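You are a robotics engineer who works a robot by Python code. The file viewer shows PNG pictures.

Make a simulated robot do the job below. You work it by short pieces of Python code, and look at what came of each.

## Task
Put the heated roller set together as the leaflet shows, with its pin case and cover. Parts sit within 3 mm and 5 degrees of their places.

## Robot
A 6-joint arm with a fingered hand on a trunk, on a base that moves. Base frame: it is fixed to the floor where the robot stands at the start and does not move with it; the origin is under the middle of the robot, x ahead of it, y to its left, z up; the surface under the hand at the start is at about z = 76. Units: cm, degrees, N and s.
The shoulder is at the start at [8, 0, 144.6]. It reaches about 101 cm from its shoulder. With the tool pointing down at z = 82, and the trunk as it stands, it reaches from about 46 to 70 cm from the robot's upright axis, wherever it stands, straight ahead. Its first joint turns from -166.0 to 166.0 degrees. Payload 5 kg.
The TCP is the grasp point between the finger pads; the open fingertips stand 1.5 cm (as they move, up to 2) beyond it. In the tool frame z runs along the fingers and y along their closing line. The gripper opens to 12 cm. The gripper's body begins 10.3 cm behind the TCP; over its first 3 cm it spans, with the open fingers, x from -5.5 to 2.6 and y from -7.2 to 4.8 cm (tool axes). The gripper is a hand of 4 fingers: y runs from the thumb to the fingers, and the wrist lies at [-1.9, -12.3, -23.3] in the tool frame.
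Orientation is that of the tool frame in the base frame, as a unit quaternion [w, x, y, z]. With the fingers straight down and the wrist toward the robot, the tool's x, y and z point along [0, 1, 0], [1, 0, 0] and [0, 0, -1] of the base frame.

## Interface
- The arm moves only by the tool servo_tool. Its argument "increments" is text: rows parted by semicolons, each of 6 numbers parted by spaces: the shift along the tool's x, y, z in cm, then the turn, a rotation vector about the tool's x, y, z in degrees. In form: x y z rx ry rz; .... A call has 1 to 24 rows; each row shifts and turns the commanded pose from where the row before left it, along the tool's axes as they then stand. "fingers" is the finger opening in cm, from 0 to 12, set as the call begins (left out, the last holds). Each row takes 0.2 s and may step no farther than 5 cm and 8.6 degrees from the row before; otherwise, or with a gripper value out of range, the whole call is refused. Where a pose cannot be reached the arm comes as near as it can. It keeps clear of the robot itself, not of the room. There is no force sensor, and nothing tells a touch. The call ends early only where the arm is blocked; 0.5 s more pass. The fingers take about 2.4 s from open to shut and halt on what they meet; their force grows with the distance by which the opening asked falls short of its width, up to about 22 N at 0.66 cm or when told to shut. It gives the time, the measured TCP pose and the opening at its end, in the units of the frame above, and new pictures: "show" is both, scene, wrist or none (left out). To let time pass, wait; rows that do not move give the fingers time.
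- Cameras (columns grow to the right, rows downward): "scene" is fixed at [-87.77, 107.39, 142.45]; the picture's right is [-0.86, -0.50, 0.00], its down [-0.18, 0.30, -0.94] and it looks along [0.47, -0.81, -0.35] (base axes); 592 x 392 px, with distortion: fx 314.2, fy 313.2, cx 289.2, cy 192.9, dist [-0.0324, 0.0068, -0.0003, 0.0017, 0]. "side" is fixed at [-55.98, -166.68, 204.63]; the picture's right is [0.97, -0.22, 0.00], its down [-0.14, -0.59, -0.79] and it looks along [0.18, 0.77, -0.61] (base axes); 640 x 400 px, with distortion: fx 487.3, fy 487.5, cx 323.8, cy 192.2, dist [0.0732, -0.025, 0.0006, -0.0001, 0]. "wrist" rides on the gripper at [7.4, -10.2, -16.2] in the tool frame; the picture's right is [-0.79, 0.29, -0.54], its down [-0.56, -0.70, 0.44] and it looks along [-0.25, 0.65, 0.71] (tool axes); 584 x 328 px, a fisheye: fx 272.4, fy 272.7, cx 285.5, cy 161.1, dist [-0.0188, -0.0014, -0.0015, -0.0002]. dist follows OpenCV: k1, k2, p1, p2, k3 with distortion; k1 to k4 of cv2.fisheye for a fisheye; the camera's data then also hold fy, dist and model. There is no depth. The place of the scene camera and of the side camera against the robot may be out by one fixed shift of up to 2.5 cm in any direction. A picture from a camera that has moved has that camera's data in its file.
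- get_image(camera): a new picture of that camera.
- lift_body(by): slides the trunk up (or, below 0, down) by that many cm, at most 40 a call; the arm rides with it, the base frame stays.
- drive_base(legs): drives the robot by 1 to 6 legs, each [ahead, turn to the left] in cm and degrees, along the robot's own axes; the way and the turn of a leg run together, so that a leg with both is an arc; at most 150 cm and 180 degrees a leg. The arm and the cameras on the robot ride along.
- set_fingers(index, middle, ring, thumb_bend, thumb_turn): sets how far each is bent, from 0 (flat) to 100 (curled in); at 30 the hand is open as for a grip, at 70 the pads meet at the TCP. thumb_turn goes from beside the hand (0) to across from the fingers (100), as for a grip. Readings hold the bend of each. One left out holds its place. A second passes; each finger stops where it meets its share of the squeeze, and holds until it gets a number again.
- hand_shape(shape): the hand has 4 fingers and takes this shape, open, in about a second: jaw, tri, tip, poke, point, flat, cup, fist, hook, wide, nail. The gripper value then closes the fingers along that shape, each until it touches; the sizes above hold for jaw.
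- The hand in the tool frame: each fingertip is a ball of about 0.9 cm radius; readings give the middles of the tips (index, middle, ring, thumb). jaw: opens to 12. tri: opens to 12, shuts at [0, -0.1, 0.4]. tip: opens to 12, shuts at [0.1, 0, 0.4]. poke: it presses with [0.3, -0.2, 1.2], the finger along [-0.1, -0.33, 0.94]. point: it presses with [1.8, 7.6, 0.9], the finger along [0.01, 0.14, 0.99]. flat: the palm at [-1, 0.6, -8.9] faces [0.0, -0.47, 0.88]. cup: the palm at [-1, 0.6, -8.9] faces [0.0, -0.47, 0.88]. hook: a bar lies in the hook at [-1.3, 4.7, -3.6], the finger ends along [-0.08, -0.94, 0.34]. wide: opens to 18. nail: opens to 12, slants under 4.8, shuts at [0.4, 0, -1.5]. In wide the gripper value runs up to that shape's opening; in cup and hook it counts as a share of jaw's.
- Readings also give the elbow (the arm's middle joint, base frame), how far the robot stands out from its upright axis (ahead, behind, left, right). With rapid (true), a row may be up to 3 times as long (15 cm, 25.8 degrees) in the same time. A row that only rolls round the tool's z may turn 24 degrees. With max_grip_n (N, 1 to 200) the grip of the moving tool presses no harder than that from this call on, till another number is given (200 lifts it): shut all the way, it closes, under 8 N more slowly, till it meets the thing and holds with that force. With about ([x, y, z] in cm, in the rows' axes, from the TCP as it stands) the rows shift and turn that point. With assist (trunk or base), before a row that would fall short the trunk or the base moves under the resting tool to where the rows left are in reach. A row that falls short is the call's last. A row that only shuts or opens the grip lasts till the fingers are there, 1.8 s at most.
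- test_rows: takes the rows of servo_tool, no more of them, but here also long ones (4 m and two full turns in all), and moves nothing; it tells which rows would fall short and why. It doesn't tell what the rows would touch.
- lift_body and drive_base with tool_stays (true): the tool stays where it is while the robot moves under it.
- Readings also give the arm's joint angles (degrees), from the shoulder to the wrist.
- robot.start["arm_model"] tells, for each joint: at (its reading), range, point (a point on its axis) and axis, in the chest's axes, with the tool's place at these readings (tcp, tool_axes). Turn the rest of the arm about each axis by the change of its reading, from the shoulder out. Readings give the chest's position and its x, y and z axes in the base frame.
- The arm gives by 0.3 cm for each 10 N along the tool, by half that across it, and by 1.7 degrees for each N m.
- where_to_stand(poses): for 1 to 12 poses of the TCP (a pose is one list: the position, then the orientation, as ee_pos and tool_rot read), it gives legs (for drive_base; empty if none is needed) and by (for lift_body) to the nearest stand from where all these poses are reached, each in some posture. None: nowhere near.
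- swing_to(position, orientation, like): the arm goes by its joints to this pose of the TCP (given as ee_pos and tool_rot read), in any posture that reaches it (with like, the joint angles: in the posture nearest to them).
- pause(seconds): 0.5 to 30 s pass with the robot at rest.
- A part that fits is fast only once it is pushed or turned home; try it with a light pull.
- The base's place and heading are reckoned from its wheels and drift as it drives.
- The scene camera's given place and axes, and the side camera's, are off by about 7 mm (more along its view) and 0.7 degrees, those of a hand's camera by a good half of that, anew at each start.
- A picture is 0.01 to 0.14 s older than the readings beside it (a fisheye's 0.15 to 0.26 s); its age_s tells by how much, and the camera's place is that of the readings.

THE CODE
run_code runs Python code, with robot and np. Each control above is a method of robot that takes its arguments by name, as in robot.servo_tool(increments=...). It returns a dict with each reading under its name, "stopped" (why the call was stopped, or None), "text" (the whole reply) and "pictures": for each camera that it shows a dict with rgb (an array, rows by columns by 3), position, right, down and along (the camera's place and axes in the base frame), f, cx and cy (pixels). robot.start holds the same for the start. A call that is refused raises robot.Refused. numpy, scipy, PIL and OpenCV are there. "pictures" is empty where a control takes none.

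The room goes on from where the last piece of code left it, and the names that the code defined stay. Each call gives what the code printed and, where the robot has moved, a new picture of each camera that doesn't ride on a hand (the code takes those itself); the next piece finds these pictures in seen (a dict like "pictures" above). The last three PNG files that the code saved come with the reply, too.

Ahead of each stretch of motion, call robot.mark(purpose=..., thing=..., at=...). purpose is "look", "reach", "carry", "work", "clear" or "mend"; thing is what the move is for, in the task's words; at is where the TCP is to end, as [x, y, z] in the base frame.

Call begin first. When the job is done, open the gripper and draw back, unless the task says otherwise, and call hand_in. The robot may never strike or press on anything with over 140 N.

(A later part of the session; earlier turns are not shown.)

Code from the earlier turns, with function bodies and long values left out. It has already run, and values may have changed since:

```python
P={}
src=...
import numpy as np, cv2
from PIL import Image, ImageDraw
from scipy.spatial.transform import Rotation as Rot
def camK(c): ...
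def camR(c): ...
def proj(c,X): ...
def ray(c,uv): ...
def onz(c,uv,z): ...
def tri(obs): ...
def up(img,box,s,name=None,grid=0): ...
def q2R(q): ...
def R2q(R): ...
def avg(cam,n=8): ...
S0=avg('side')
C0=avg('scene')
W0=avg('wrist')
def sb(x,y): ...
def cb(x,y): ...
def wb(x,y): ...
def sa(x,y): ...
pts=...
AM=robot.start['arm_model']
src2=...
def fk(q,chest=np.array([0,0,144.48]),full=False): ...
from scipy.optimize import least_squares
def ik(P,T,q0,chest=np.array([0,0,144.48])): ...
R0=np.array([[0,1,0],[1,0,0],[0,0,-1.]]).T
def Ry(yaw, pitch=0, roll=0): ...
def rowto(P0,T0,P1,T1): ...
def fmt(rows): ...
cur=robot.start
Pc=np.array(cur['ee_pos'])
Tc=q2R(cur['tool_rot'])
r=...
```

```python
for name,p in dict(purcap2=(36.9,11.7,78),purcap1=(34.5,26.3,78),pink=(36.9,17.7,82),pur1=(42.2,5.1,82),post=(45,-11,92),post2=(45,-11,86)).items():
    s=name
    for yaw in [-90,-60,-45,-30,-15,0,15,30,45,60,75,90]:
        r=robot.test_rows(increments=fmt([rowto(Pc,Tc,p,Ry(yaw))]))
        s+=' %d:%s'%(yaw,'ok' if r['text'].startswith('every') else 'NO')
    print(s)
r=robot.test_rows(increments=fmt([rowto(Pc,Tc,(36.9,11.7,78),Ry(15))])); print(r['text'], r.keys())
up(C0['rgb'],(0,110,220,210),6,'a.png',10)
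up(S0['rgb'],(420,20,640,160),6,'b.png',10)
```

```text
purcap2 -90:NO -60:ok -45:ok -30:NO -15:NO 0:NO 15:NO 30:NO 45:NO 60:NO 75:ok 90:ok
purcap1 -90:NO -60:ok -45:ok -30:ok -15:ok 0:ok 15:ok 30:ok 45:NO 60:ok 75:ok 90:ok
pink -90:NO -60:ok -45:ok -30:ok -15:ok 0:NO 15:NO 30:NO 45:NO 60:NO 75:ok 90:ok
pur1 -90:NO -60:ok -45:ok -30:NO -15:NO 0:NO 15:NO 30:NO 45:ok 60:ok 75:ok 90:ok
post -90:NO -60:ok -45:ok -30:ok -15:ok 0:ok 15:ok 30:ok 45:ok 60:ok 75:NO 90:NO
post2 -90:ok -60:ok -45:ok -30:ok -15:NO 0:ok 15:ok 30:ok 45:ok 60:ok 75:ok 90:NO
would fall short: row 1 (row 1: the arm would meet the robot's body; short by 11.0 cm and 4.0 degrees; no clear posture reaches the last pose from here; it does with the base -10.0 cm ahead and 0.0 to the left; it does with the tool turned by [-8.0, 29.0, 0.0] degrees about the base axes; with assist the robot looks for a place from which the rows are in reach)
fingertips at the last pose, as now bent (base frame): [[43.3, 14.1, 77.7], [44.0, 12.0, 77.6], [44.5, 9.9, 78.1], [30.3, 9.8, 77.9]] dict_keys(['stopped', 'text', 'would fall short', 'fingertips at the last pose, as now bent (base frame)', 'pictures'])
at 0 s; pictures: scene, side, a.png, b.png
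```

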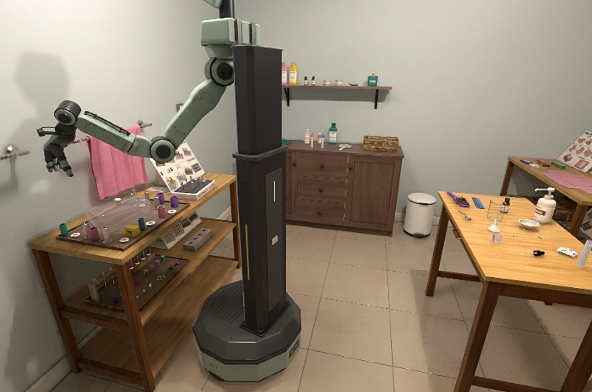

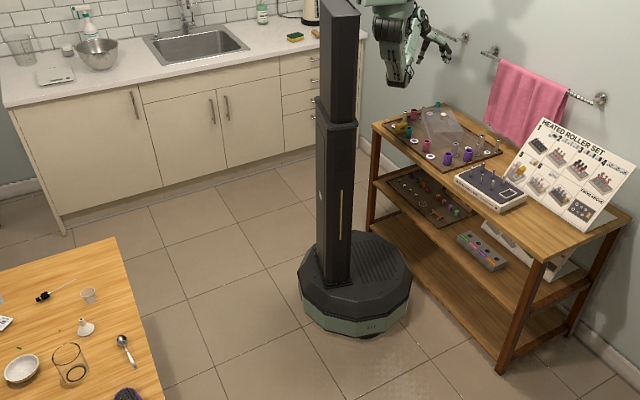

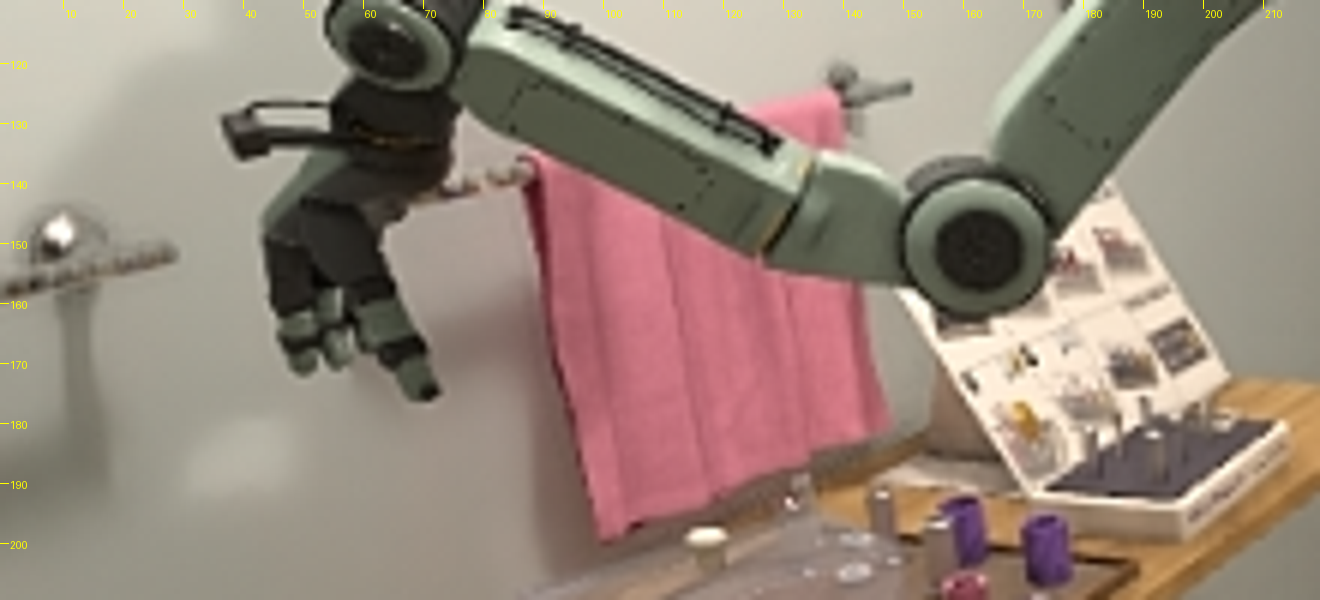

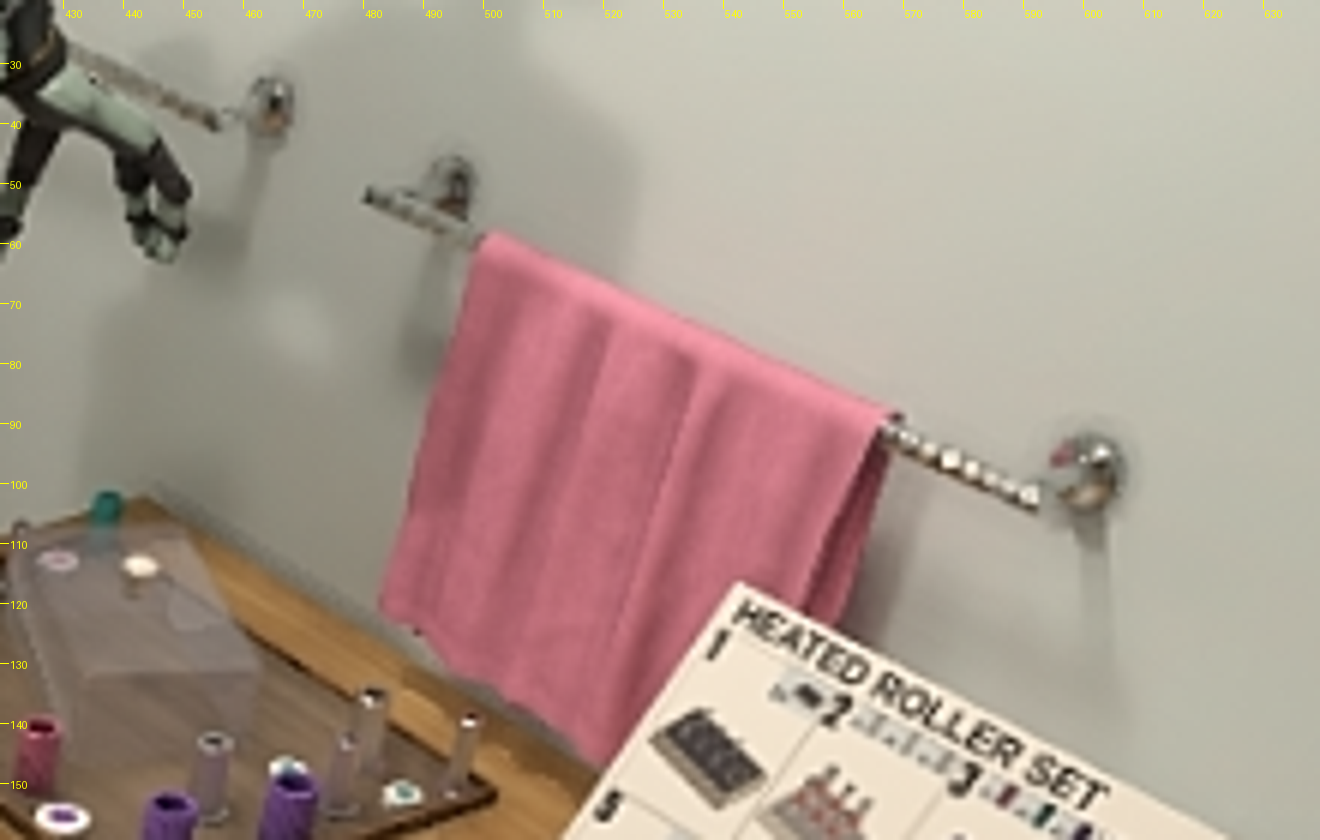

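```python
def ikg(p,yaw,chest,T=None):
    az=np.degrees(np.arctan2(p[1]-chest[1],p[0]-8-chest[0])); d=(yaw-az)
    return ik(np.array(p,float),Ry(yaw) if T is None else T,[-az+0.2*d,10,0,85,0.5*d,-75,-1.1*d],chest)
ch=np.array([0,0,144.48])
for p in [(36.9,11.7,78),(42.2,5.1,82),(45,-11,86),(34.5,26.3,78)]:
    o=[]
    for yaw in [-45,-30,-15,0,30,45,60,75]:
        r=robot.test_rows(increments=fmt([rowto(Pc,Tc,p,Ry(yaw))]))
        q,e=ikg(p,yaw,ch); _,_,pp=fk(q,ch,True)
        o.append('%s%s'%('ok' if r['text'].startswith('every') else 'NO',pp[3].round(1)))
    print(o)
parts={k:tri(v)[0] for k,v in pts.items() if not k.startswith(('tray','base','table'))}
parts.update(post=np.array([45,-11,88.]),post2=np.array([56,-21,88.]),case=np.array([54,-27,84.]))
for bx,d in [(-7,5),(-8,10),(-10,10),(-12,12),(-12,16)]:
    ch=np.array([bx,0,144.48-d]); print(bx,d)
    for k in ['teal_far_top','pinkcap_far','core_r4_top','purcap2','pur1_top','post','case']:
        p=parts[k]; s=''
        for yaw in [-45,-30,-15,0,15,30,45,60,75,90]:
            ok=True
            for z in [p[2]-.7,95]:
                q,e=ikg([p[0],p[1],z],yaw,ch); _,_,pp=fk(q,ch,True)
                ok&= e<.01 and q[3]>15 and q[5]>-112 and pp[3][0]-bx>3.5 or False
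            s+=' %d'%yaw if ok else ' .'
        print('   ',k,s)
pl={'leaf_tl':[(S0,sa(432,62)),],}
for k,v in dict(leaf_tr=[(S0,sa(1276,502)),(C0,(184.5,141))],leaf_br=[(S0,sa(803,1105)),(C0,(204.5,172.5))],tow_tl=[(S0,(500,58)),(C0,(87,135))],tow_bl=[(S0,(483,120.5)),(C0,(100,199.5))],rail_r=[(S0,(592,102.5)),(C0,(151,123.5))],rail1=[(S0,(455.5,40)),(C0,(29,151.5)),(W0,wb(850,108))]).items():
    X,e=tri(v); print(k,X.round(1),e,'v',((X[:2]-[20.3,50.7])@[.966,.26]).round(1))
print(onz(C0,(171,191),76))
```

```text
['ok[  2.9  -5.2 104.2]', 'NO[  0.4  -7.1 104.9]', 'NO[ -2.1  -8.  105.7]', 'NO[ -4.6  -7.4 106.3]', 'NO[ -6.   -2.8 106.1]', 'NO[ -4.3  -1.  105.5]', 'NO[-1.600e+00 -1.000e-01  1.047e+02]', 'ok[1.500e+00 1.000e-01 1.041e+02]']
['ok[  1.7  -3.2 104.2]', 'NO[ -0.9  -3.8 104.7]', 'NO[ -3.   -3.3 105.2]', 'NO[ -3.9  -1.7 105.4]', 'NO[ -1.5   1.  104.7]', 'ok[  1.2   1.2 104.2]', 'ok[  4.3   0.8 103.8]', 'ok[7.500e+00 1.000e-01 1.036e+02]']
['ok[  1.4   0.9 104.1]', 'ok[  0.6   1.9 104.3]', 'NO[  1.1   2.7 104.3]', 'ok[  2.8   2.7 104. ]', 'ok[  7.5   0.3 103.6]', 'ok[ 10.1  -1.5 103.7]', 'ok[ 12.8  -3.3 104. ]', 'ok[ 15.3  -4.8 104.5]']
['ok[  9.4   3.  103.7]', 'ok[  8.    0.  103.6]', 'ok[  6.6  -2.8 103.7]', 'ok[  5.   -5.1 104. ]', 'ok[  1.9  -6.7 104.6]', 'NO[  1.2  -5.8 104.6]', 'ok[  1.7  -4.2 104.3]', 'ok[  3.3  -2.6 103.9]']
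-7 5
    teal_far_top  . . . . 15 30 45 60 . .
    pinkcap_far  . . . 0 15 30 45 60 75 .
    core_r4_top  -45 -30 -15 0 15 30 45 60 75 .
    purcap2  . -30 . . . . . 60 . .
    pur1_top  -45 -30 -15 0 15 30 45 60 . .
    post  -45 -30 -15 0 15 30 45 . . .
    case  -45 -30 -15 0 15 30 45 60 . .
-8 10
    teal_far_top  . . . 0 15 30 45 60 75 .
    pinkcap_far  . . -15 0 15 30 45 60 75 90
    core_r4_top  -45 -30 -15 0 15 30 45 60 75 .
    purcap2  . . . . . . 45 . . .
    pur1_top  . -30 -15 0 15 30 45 . . .
    post  -45 -30 -15 0 15 30 . . . .
    case  -45 -30 -15 0 15 30 45 . . .
-10 10
    teal_far_top  . . . . 15 30 45 60 . .
    pinkcap_far  . . -15 0 15 30 45 60 75 .
    core_r4_top  -45 -30 -15 0 15 30 45 60 . .
    purcap2  . . -15 . . 30 45 . . .
    pur1_top  . -30 -15 0 15 30 45 . . .
    post  -45 -30 -15 0 15 30 . . . .
    case  -45 -30 -15 0 15 30 45 . . .
-12 12
    teal_far_top  . . . . 15 30 45 . . .
    pinkcap_far  . . . 0 15 30 45 60 75 .
    core_r4_top  -45 -30 -15 0 15 30 45 60 . .
    purcap2  . . . 0 15 30 . . . .
    pur1_top  . . -15 0 15 30 . . . .
    post  -45 -30 -15 0 15 30 . . . .
    case  -45 -30 -15 0 15 30 45 60 . .
-12 16
    teal_far_top  . . . 0 15 30 45 60 . .
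    pinkcap_far  . . -15 0 15 30 45 60 75 .
    core_r4_top  -45 -30 -15 0 15 30 45 60 . .
    purcap2  . . . . . . . . . .
    pur1_top  . . . . . . . . . .
    post  . . -15 . . . . . . .
    case  -45 -30 -15 0 15 30 45 . . .
leaf_tr [ 88.4 -45.7 100.8] [array([-2. ,  3.4]), array([-1.1, -1.7])] v 40.7
leaf_br [ 74.3 -49.8  76.7] [array([ 1.1, -1.5]), array([0.6, 0.7])] v 26.0
tow_tl [ 71.8  27.3 116.3] [array([ 0.2, -0.7]), array([0.4, 0.6])] v 43.7
tow_bl [71.2 28.2 83.4] [array([ 0.1, -0.2]), array([0.2, 0.2])] v 43.3
rail_r [ 85.4 -19.2 115.1] [array([ 0.4, -0.8]), array([0.3, 0.5])] v 44.7
rail1 [ 63.   55.  115.2] [array([0.1, 0.3]), array([ 1.4, -0.4]), array([-4. , -4.5])] v 42.4
[ 66.98855699 -12.70183435  76.        ]
at 0 s; pictures: scene, side
```

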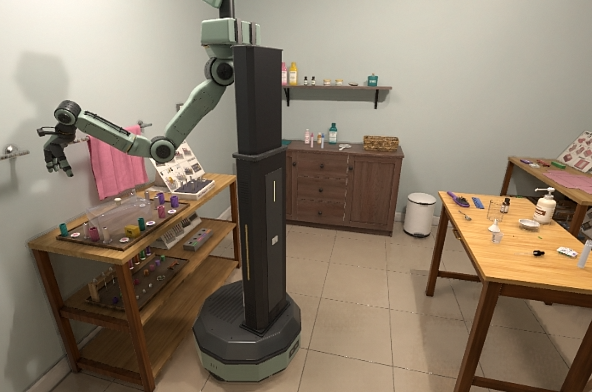

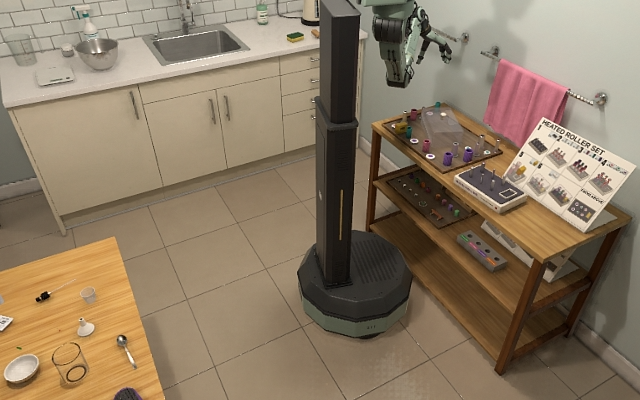

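```python
Pc=np.array(cur['ee_pos']);Tc=q2R(cur['tool_rot'])
camT_pos=Tc.T@(W0['position']-Pc); camT_R=camR(W0)@Tc
print(camT_pos,camT_R)
def wcam(P,T):
    c={k:W0[k] for k in ['f','fy','cx','cy','dist','model']}; c['position']=np.array(P)+T@camT_pos; R=camT_R@T.T
    c['right'],c['down'],c['along']=R; return c
handpoly=np.array([wb(*p) for p in [(720,385),(800,300),(920,235),(1010,255),(1130,320),(1250,355),(1350,450),(1460,405),(1460,820),(1190,820),(1100,720),(1040,590),(840,720),(640,812),(595,780),(640,690),(720,640),(790,490),(770,430)]])
leaf=np.array([(65,-13,76.3),(74.3,-49.8,76.7),(88.4,-45.7,100.8),(79,-9,100.8)])
baseq=np.array([(39.5,-8.4,80.4),(48.4,-32.2,80.4),(63,-26.7,80.4),(54.1,-2.9,80.4)])
trayq=np.array([(24.5,46.8,77.5),(37.8,-1,77.5),(72.5,8.5,77.5),(59.2,56.3,77.5)])
def simview(P,T):
    c=wcam(P,T); im=Image.new('RGB',(584,328),(30,30,30)); d=ImageDraw.Draw(im)
    d.polygon([tuple(p) for p in handpoly],fill=(70,90,70))
    for Q,col in [(leaf,'white'),(baseq,'cyan'),(trayq,'orange')]:
        L=np.concatenate([np.linspace(Q[i],Q[(i+1)%4],15) for i in range(4)]); d.line([tuple(p) for p in proj(c,L)],fill=col)
    for k,p in parts.items():
        u=proj(c,p)[0]; d.ellipse([u[0]-3,u[1]-3,u[0]+3,u[1]+3],outline='yellow'); d.text(tuple(u+3),k[:9],fill='yellow')
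    return im
ch=np.array([-8,0,137.48])
views=[((42.5,50.5,107),0,0,0),((42.5,50.5,100),0,0,0),((38,22,98),15,0,0),((42,-2,96),15,0,0),((44,-24,94),0,0,0),((50,-42,95),-10,15,0),((52,-44,95),-20,25,0),((55,-45,95),-10,25,0)]
M=Image.new('RGB',(584*2,328*4))
for i,(p,y,pi,ro) in enumerate(views):
    T=Ry(y,pi,ro); q,e=ikg(p,y,ch,T); print(p,y,q.round(0),round(e,2),fk(q,ch,True)[2][3].round(0))
    M.paste(simview(p,T),(584*(i%2),328*(i//2)))
M.save('a.png')
```

```text
[  7.33861954 -10.16736721 -16.27401325] [[-0.78747324  0.2903369  -0.54368224]
 [-0.56216986 -0.6999786   0.44044865]
 [-0.25268744  0.65248329  0.71443307]]
(42.5, 50.5, 107) 0 [ -58.   42.    0.   92.  -33. -109.   40.] 0.0 [ 16.  25. 110.]
(42.5, 50.5, 100) 0 [ -58.   36.    0.   89.  -31. -101.   45.] 0.0 [ 14.  23. 107.]
(38, 22, 98) 15 [ -32.    5.    0.  136.  -11. -105.   11.] 0.0 [ 6.  4. 97.]
(42, -2, 96) 15 [  13.    2.    0.  135.   17. -103.  -19.] 0.0 [ 5. -1. 97.]
(44, -24, 94) 0 [ 39.  12.   0. 118.  23. -99. -29.] 0.0 [10. -8. 99.]
(50, -42, 95) -10 [ 52.  24.   0.  94.  33. -77. -37.] 0.0 [ 12. -16. 102.]
(52, -44, 95) -20 [ 51.  20.   0.  95.  31. -60. -32.] 0.0 [ 11. -13. 100.]
(55, -45, 95) -10 [ 52.  27.   0.  83.  41. -63. -45.] 0.0 [ 13. -17. 103.]
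at 0 s; pictures: a.png
```

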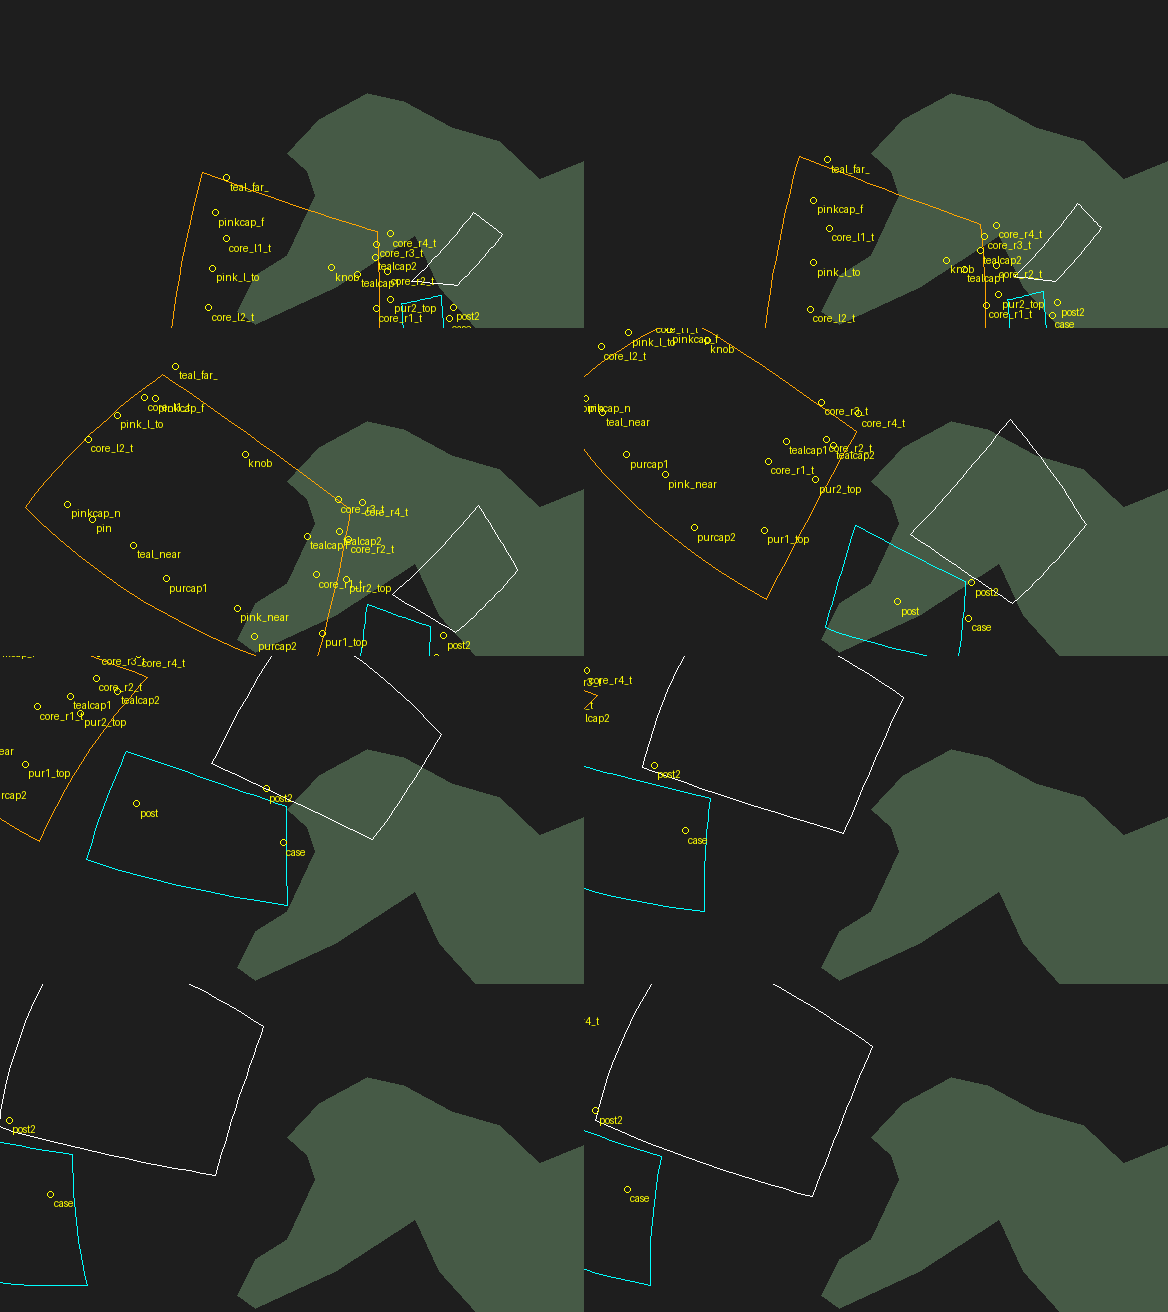

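```python
src3=r'''
from scipy.spatial.transform import Slerp
from scipy.interpolate import PchipInterpolator
ST={'P':None,'T':None,'r':None}
LOG=[]
VIEWS={}
def took(r,cmd=None):
    ST['r']=r; ST['Pm']=np.array(r['ee_pos'],float); ST['Tm']=q2R(r['tool_rot'])
    if cmd is None or r.get('stopped'): ST['P'],ST['T']=ST['Pm'].copy(),ST['Tm'].copy()
    else: ST['P'],ST['T']=np.array(cmd[0],float),cmd[1]
    LOG.append((r['time_s'],ST['P'].copy(),ST['Pm'].copy(),r['gripper_width']))
    e=np.degrees(Rot.from_matrix(ST['Tm']@ST['T'].T).as_rotvec())
    print('t=%.1f'%r['time_s'],'pos',ST['Pm'],'err',(ST['Pm']-ST['P']).round(2),e.round(2),'grip',r['gripper_width'],'stopped',r.get('stopped'))
    return r
def snap(name,n=4):
    rs=[robot.get_image(camera='wrist') for i in range(n)]
    L=[r['pictures']['wrist'] for r in rs]
    c=dict(L[-1]); c['rgb']=np.mean([l['rgb'].astype(np.float32) for l in L],0)
    c['Pm'],c['Tm'],c['Pc'],c['Tc']=ST['Pm'].copy(),ST['Tm'].copy(),ST['P'].copy(),ST['T'].copy()
    c['read']={k:v for k,v in ST['r'].items() if k not in('pictures','text')}
    VIEWS[name]=c; return c
def path(wps,vmax=4.0,wmax=7.5,blend=3.0,slow_end=None,slow_start=None):
    # wps: list of (P,T); corners are rounded; returns the poses of the rows
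    Ps=[ST['P']]+[np.array(w[0],float) for w in wps]; Ts=[ST['T']]+[w[1] for w in wps]
    L=[np.linalg.norm(Ps[i+1]-Ps[i]) for i in range(len(wps))]
    A=[np.degrees(Rot.from_matrix(Ts[i].T@Ts[i+1]).magnitude()) for i in range(len(wps))]
    D=[max(l,a*vmax/wmax,1e-3) for l,a in zip(L,A)]
    s=np.r_[0,np.cumsum(D)]; N=1500; u=np.linspace(0,s[-1],N)
    X=np.stack([np.interp(u,s,np.array(Ps)[:,k]) for k in range(3)],1)
    for i in range(1,len(Ps)-1):
        b=min(blend,0.45*D[i-1],0.45*D[i]); m=(u>s[i]-b)&(u<s[i]+b)
        a0=Ps[i]+(Ps[i-1]-Ps[i])*b/D[i-1]; a1=Ps[i]+(Ps[i+1]-Ps[i])*b/D[i]; t=((u[m]-s[i]+b)/(2*b))[:,None]
        X[m]=(1-t)**2*a0+2*t*(1-t)*Ps[i]+t**2*a1
    acc=1.3
    v=np.minimum(vmax,np.sqrt(2*acc*np.maximum(np.minimum(u,s[-1]-u),0))+0.25)
    if slow_end: v=np.minimum(v,slow_end[1]+np.sqrt(2*acc*np.maximum(s[-1]-u-slow_end[0],0))*0.8)
    if slow_start: v=np.minimum(v,slow_start[1]+np.sqrt(2*acc*np.maximum(u-slow_start[0],0))*0.8)
    t=np.r_[0,np.cumsum(np.diff(u)/(0.5*(v[1:]+v[:-1])))]
    n=max(1,int(np.ceil(t[-1]))); ui=np.interp(np.linspace(0,t[-1],n+1)[1:],t,u)
    sl=Slerp(s,Rot.from_matrix(np.array(Ts)))
    return [(np.array([np.interp(x,u,X[:,k]) for k in range(3)]),sl(min(x,s[-1])).as_matrix()) for x in ui]
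def rows_of(poses):
    P,T=ST['P'],ST['T']; rows=[]
    for p,t in poses: rows.append(rowto(P,T,p,t)); P,T=p,t
    return rows
def go(wps,fingers=None,hold=0,test=True,dry=False,grip_n=None,**kw):
    poses=path(wps,**kw); poses+= [poses[-1]]*hold
    vm=kw.get('vmax',4.0)
    while len(poses)>24 and vm<4.8:
        vm+=0.2; k2=dict(kw); k2['vmax']=vm; k2['wmax']=8.3; poses=path(wps,**k2); poses+=[poses[-1]]*hold
    rows=rows_of(poses)
    if test or dry:
        rr=rows if len(rows)<=24 else rows_of([poses[int(round(i))] for i in np.linspace(0,len(poses)-1,24)])
        tx=robot.test_rows(increments=fmt(rr))['text']
        if not tx.startswith('every'): raise RuntimeError(tx)
        if dry: print(len(rows),'rows ok'); return poses
    for i in range(0,len(rows),24):
        a={}
        if fingers is not None and i==0: a['fingers']=fingers
        if grip_n is not None and i==0: a['max_grip_n']=grip_n
        r=robot.servo_tool(increments=fmt(rows[i:i+24]),**a); took(r,poses[min(i+24,len(rows))-1])
        if r.get('stopped'): raise RuntimeError(r['text'])
    return r
def grip(w,n=None):
    a={} if n is None else {'max_grip_n':n}
    r=robot.servo_tool(increments='0 0 0 0 0 0',fingers=w,**a); took(r,(ST['P'],ST['T'])); print('  tips',r['fingertips'],r['bend']); return r
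'''
exec(src3)
took(robot.start); snap('v0')
robot.mark(purpose='reach',thing='stand from which the tray and the roller base are in reach',at=[42.5,50.5,100.2])
r=robot.drive_base(legs=[[-8,0]]); took(r); print(r['text']); snap('v1')
r=robot.lift_body(by=-7); took(r); print(r['text']); c=snap('v2')
up(c['rgb'],(0,0,584,328),2.5,'a.png')
```

```text
t=0.0 pos [ 50.54  50.57 107.23] err [0. 0. 0.] [0. 0. 0.] grip 11.97 stopped None
t=1.2 pos [ 42.74  50.38 107.13] err [0. 0. 0.] [0. 0. 0.] grip 11.96 stopped None
time_s: 1.2
ee_pos: [42.74, 50.38, 107.13]
tool_rot: [-0.002, 0.707, 0.707, -0.001]
gripper_width: 11.96
shape: jaw
bend: [30.0, 30.0, 30.0, 30.0, 97.0]
fingertips: [[0.84, 6.83, 0.36], [-1.43, 6.94, 0.46], [-3.62, 6.9, 0.05], [0.06, -6.89, 0.22]]
joint angles: [-58.0, 36.3, 0.0, 89.0, -31.4, -101.6, 45.0]
elbow: [14.44, 23.26, 113.99]
trunk travel left (down, up): [-72.5, 11.5]
robot x, y, heading: [-8.06, -0.16, 0.0]
stands out: [60.1, 29.6, 59.6, 33.8]
chest position: [-7.78, -0.01, 144.47]
chest axes: [[1.0, 0.0, -0.0029], [0.0, 1.0, -0.0002], [0.0029, 0.0002, 1.0]]
t=2.6 pos [ 42.34  50.49 100.4 ] err [0. 0. 0.] [0. 0. 0.] grip 11.96 stopped None
time_s: 2.6
ee_pos: [42.34, 50.49, 100.4]
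tool_rot: [0.0, 0.707, 0.707, 0.0]
gripper_width: 11.96
shape: jaw
bend: [30.0, 30.0, 30.0, 30.0, 97.0]
fingertips: [[0.84, 6.83, 0.36], [-1.43, 6.94, 0.46], [-3.62, 6.9, 0.05], [0.06, -6.89, 0.22]]
joint angles: [-58.0, 36.3, 0.0, 88.9, -31.4, -101.6, 45.0]
elbow: [14.24, 23.3, 107.01]
trunk travel left (down, up): [-65.5, 18.5]
robot x, y, heading: [-8.07, -0.16, 0.0]
stands out: [59.8, 29.6, 59.6, 33.8]
chest position: [-8.14, -0.09, 137.58]
chest axes: [[1.0, 0.0002, 0.0001], [-0.0002, 1.0, 0.0], [-0.0001, 0.0, 1.0]]
at 3 s; pictures: scene, side, a.png
```

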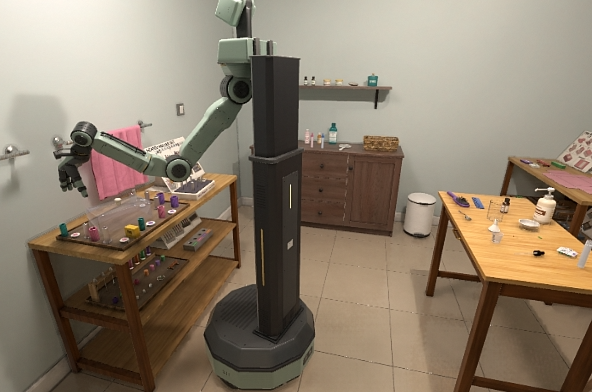

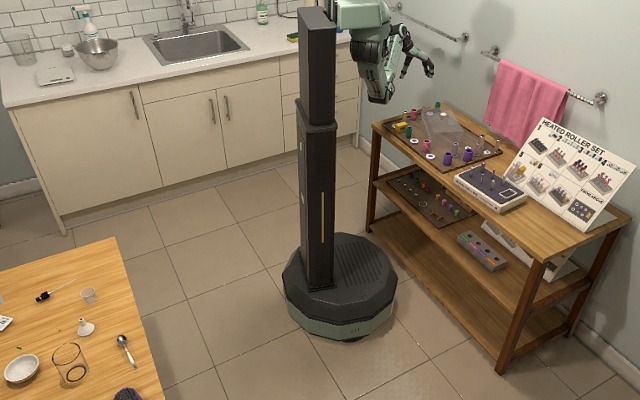

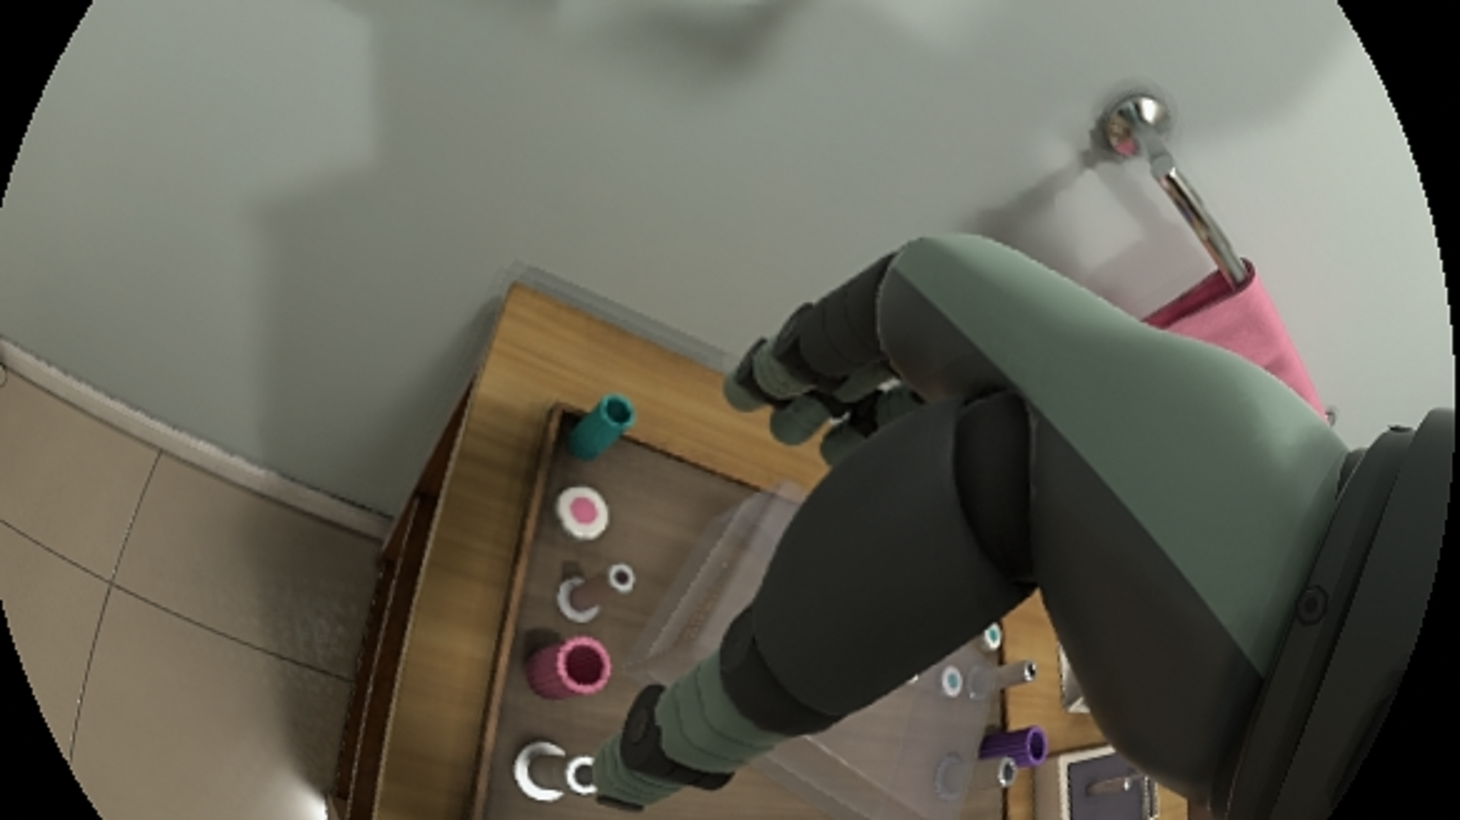

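```python
robot.mark(purpose='look',thing='leaflet, posts of the base and parts on the tray',at=[49,-36,96])
go([((38,24,98),Ry(15))],hold=1); c=snap('vA'); up(c['rgb'],(0,0,584,328),2.5,'a.png')
go([((43,-1,95),Ry(12))],hold=1); c=snap('vB'); up(c['rgb'],(0,0,584,328),2.5,'b.png')
go([((46,-25,93),Ry(0))],hold=1); c=snap('vC'); up(c['rgb'],(0,0,584,328),2.5,'c.png')
print(ST['r']['text'])
```

```text
t=4.9 pos [38.11 24.08 97.68] err [ 0.11  0.08 -0.32] [ 0.34 -0.12  0.37] grip 11.96 stopped None
t=7.1 pos [43.11 -1.04 94.71] err [ 0.11 -0.04 -0.29] [ 0.09 -0.07  0.18] grip 11.96 stopped None
t=9.3 pos [ 45.94 -25.14  92.77] err [-0.06 -0.14 -0.23] [ 0.16 -0.16  0.  ] grip 11.96 stopped None
time_s: 9.3
ee_pos: [45.94, -25.14, 92.77]
tool_rot: [0.0, 0.707, 0.707, 0.002]
gripper_width: 11.96
shape: jaw
bend: [30.0, 30.0, 30.0, 30.0, 97.0]
fingertips: [[0.84, 6.83, 0.36], [-1.43, 6.94, 0.46], [-3.62, 6.9, 0.05], [0.06, -6.89, 0.22]]
joint angles: [38.8, 14.0, 0.0, 112.3, 22.4, -95.4, -30.3]
elbow: [10.4, -8.54, 99.07]
joints allow a turn about the tool's z of: [100.0, -50.0]
trunk travel left (down, up): [-65.5, 18.5]
robot x, y, heading: [-8.07, -0.16, 0.0]
stands out: [63.3, 29.6, 33.8, 33.8]
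chest position: [-8.11, -0.12, 137.57]
chest axes: [[1.0, 0.0002, -0.0001], [-0.0002, 1.0, 0.0003], [0.0001, -0.0003, 1.0]]
at 9 s; pictures: scene, side, a.png, b.png, c.png
```

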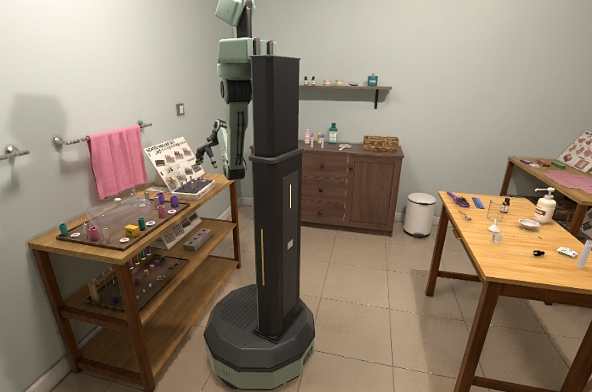

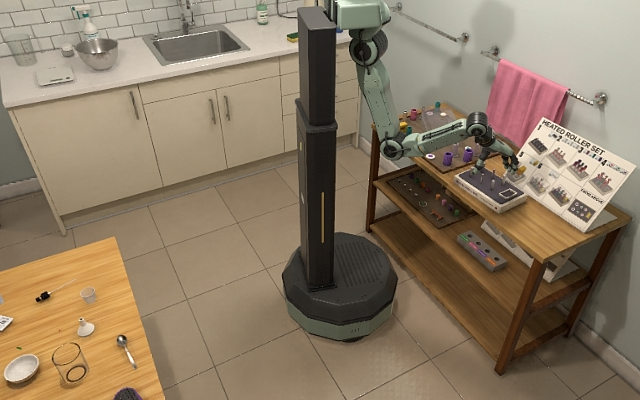

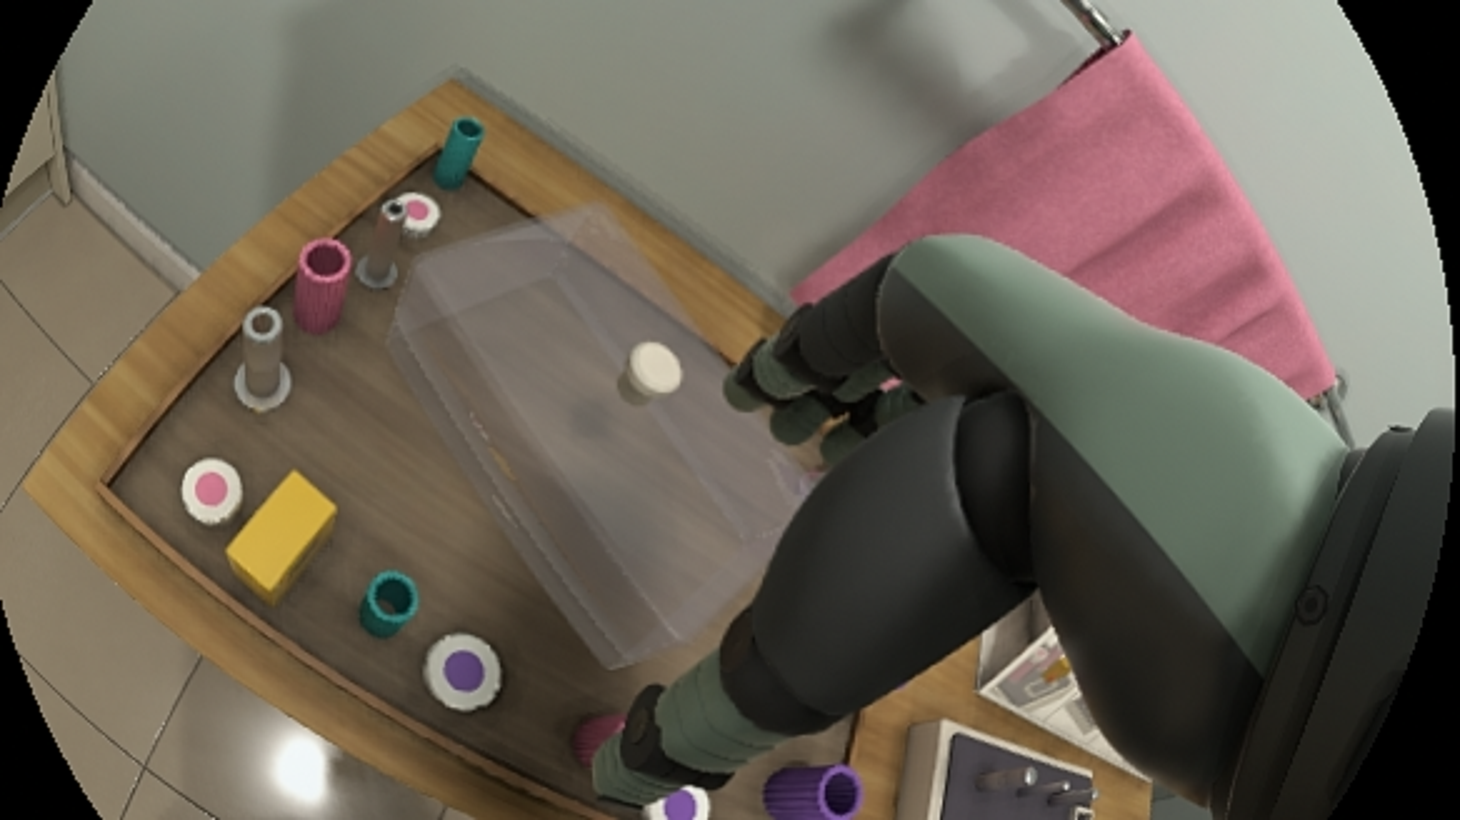

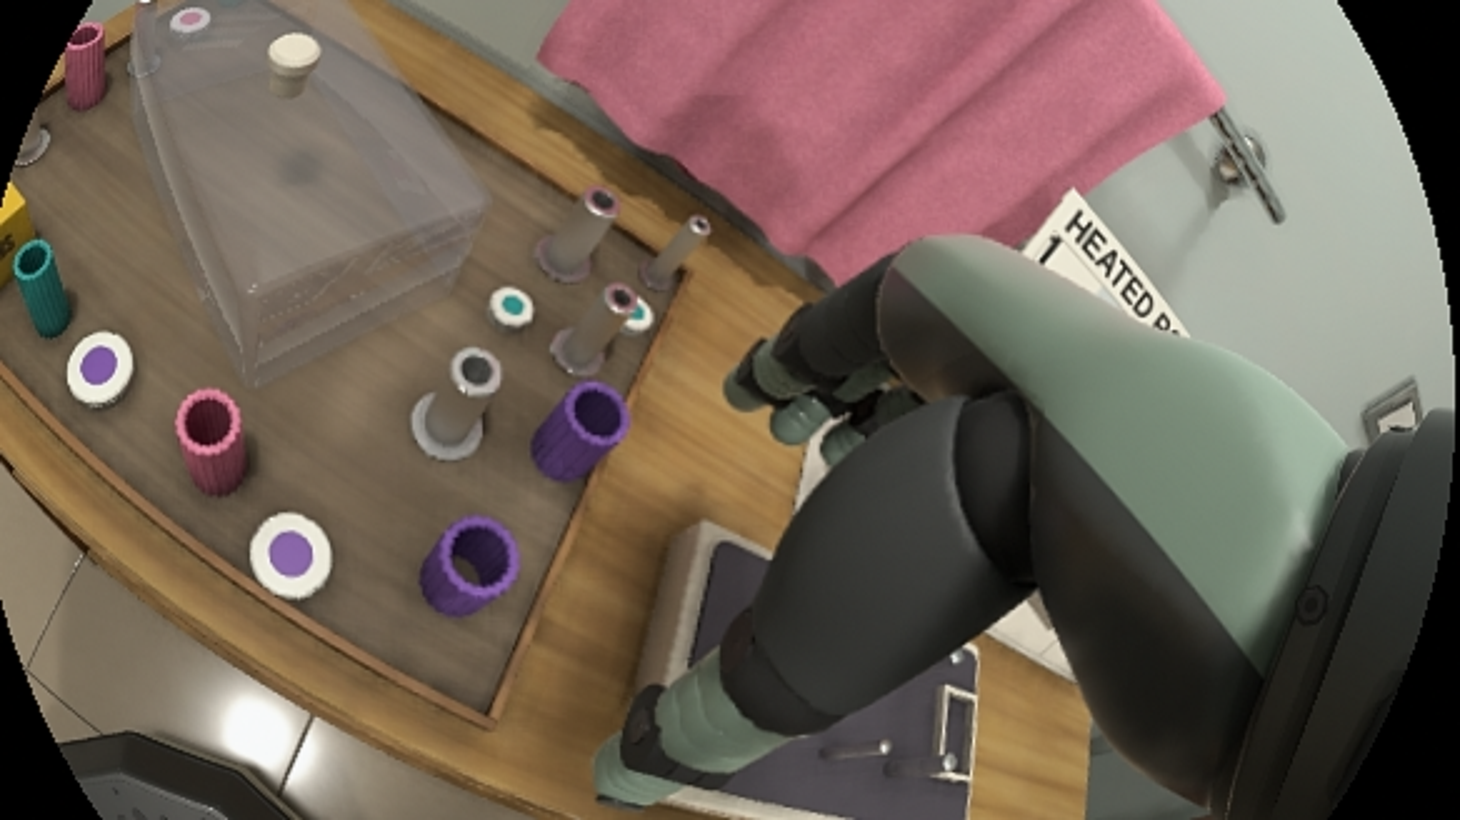

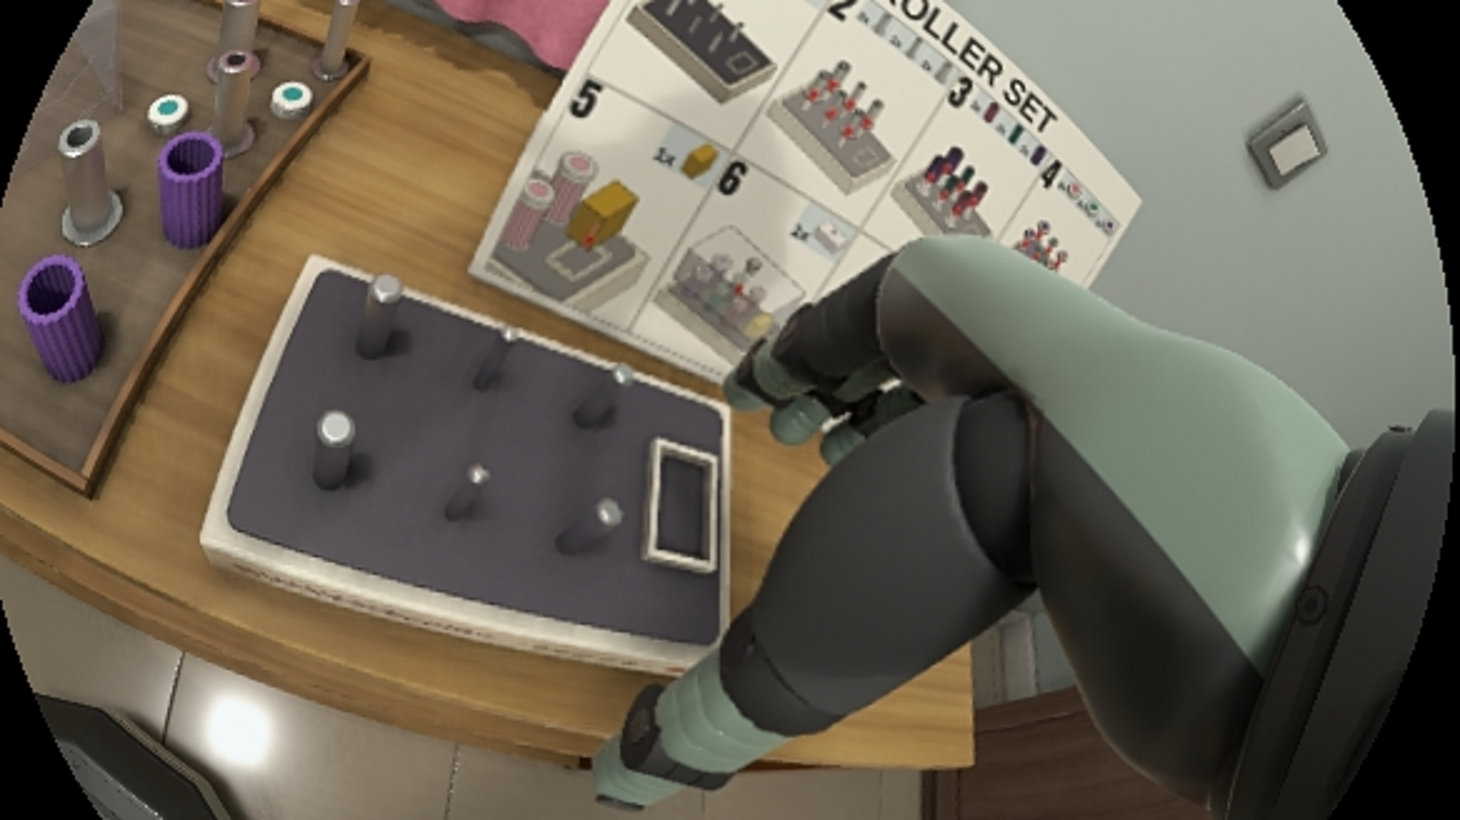

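```python
def rect(c,Q,W,H,margin=0.04):
    Q=np.array(Q,float); a,b=np.meshgrid(np.linspace(-margin,1+margin,W),np.linspace(1+margin,-margin,H))
    X=Q[0]+a[...,None]*(Q[1]-Q[0])+b[...,None]*(Q[3]-Q[0])
    uv=proj(c,X.reshape(-1,3)).reshape(H,W,2).astype(np.float32)
    return np.clip(cv2.remap(c['rgb'].astype(np.float32),uv[...,0],uv[...,1],cv2.INTER_LANCZOS4),0,255).astype(np.uint8)
c=snap('vC',12)
Image.fromarray(rect(c,leaf,1500,1100,.08)).save('a.png')
Image.fromarray(rect(S0,leaf,1500,1100,.08)).save('b.png')
up(c['rgb'],(70,90,300,280),6,'c.png',10)
for k,c in VIEWS.items():
    print(k,(c['Tm'].T@(c['position']-c['Pm'])).round(3),np.degrees(Rot.from_matrix((camR(c)@c['Tm'])@camT_R.T).as_rotvec()).round(2),c['age_s'])
```

```text
v0 [  7.339 -10.167 -16.274] [0. 0. 0.] 0.188
v1 [  7.313 -10.289 -16.176] [-0.1  -0.11 -0.17] 0.184
v2 [  7.22 -10.04 -16.24] [-0.06  0.05 -0.23] 0.176
vA [  7.346 -10.36  -16.329] [-0.05 -0.15 -0.21] 0.165
vB [  7.544 -10.279 -16.237] [ 0.08 -0.14 -0.25] 0.175
vC [  7.326 -10.174 -16.348] [-0.03  0.02 -0.22] 0.184
at 9 s; pictures: a.png, b.png, c.png
```

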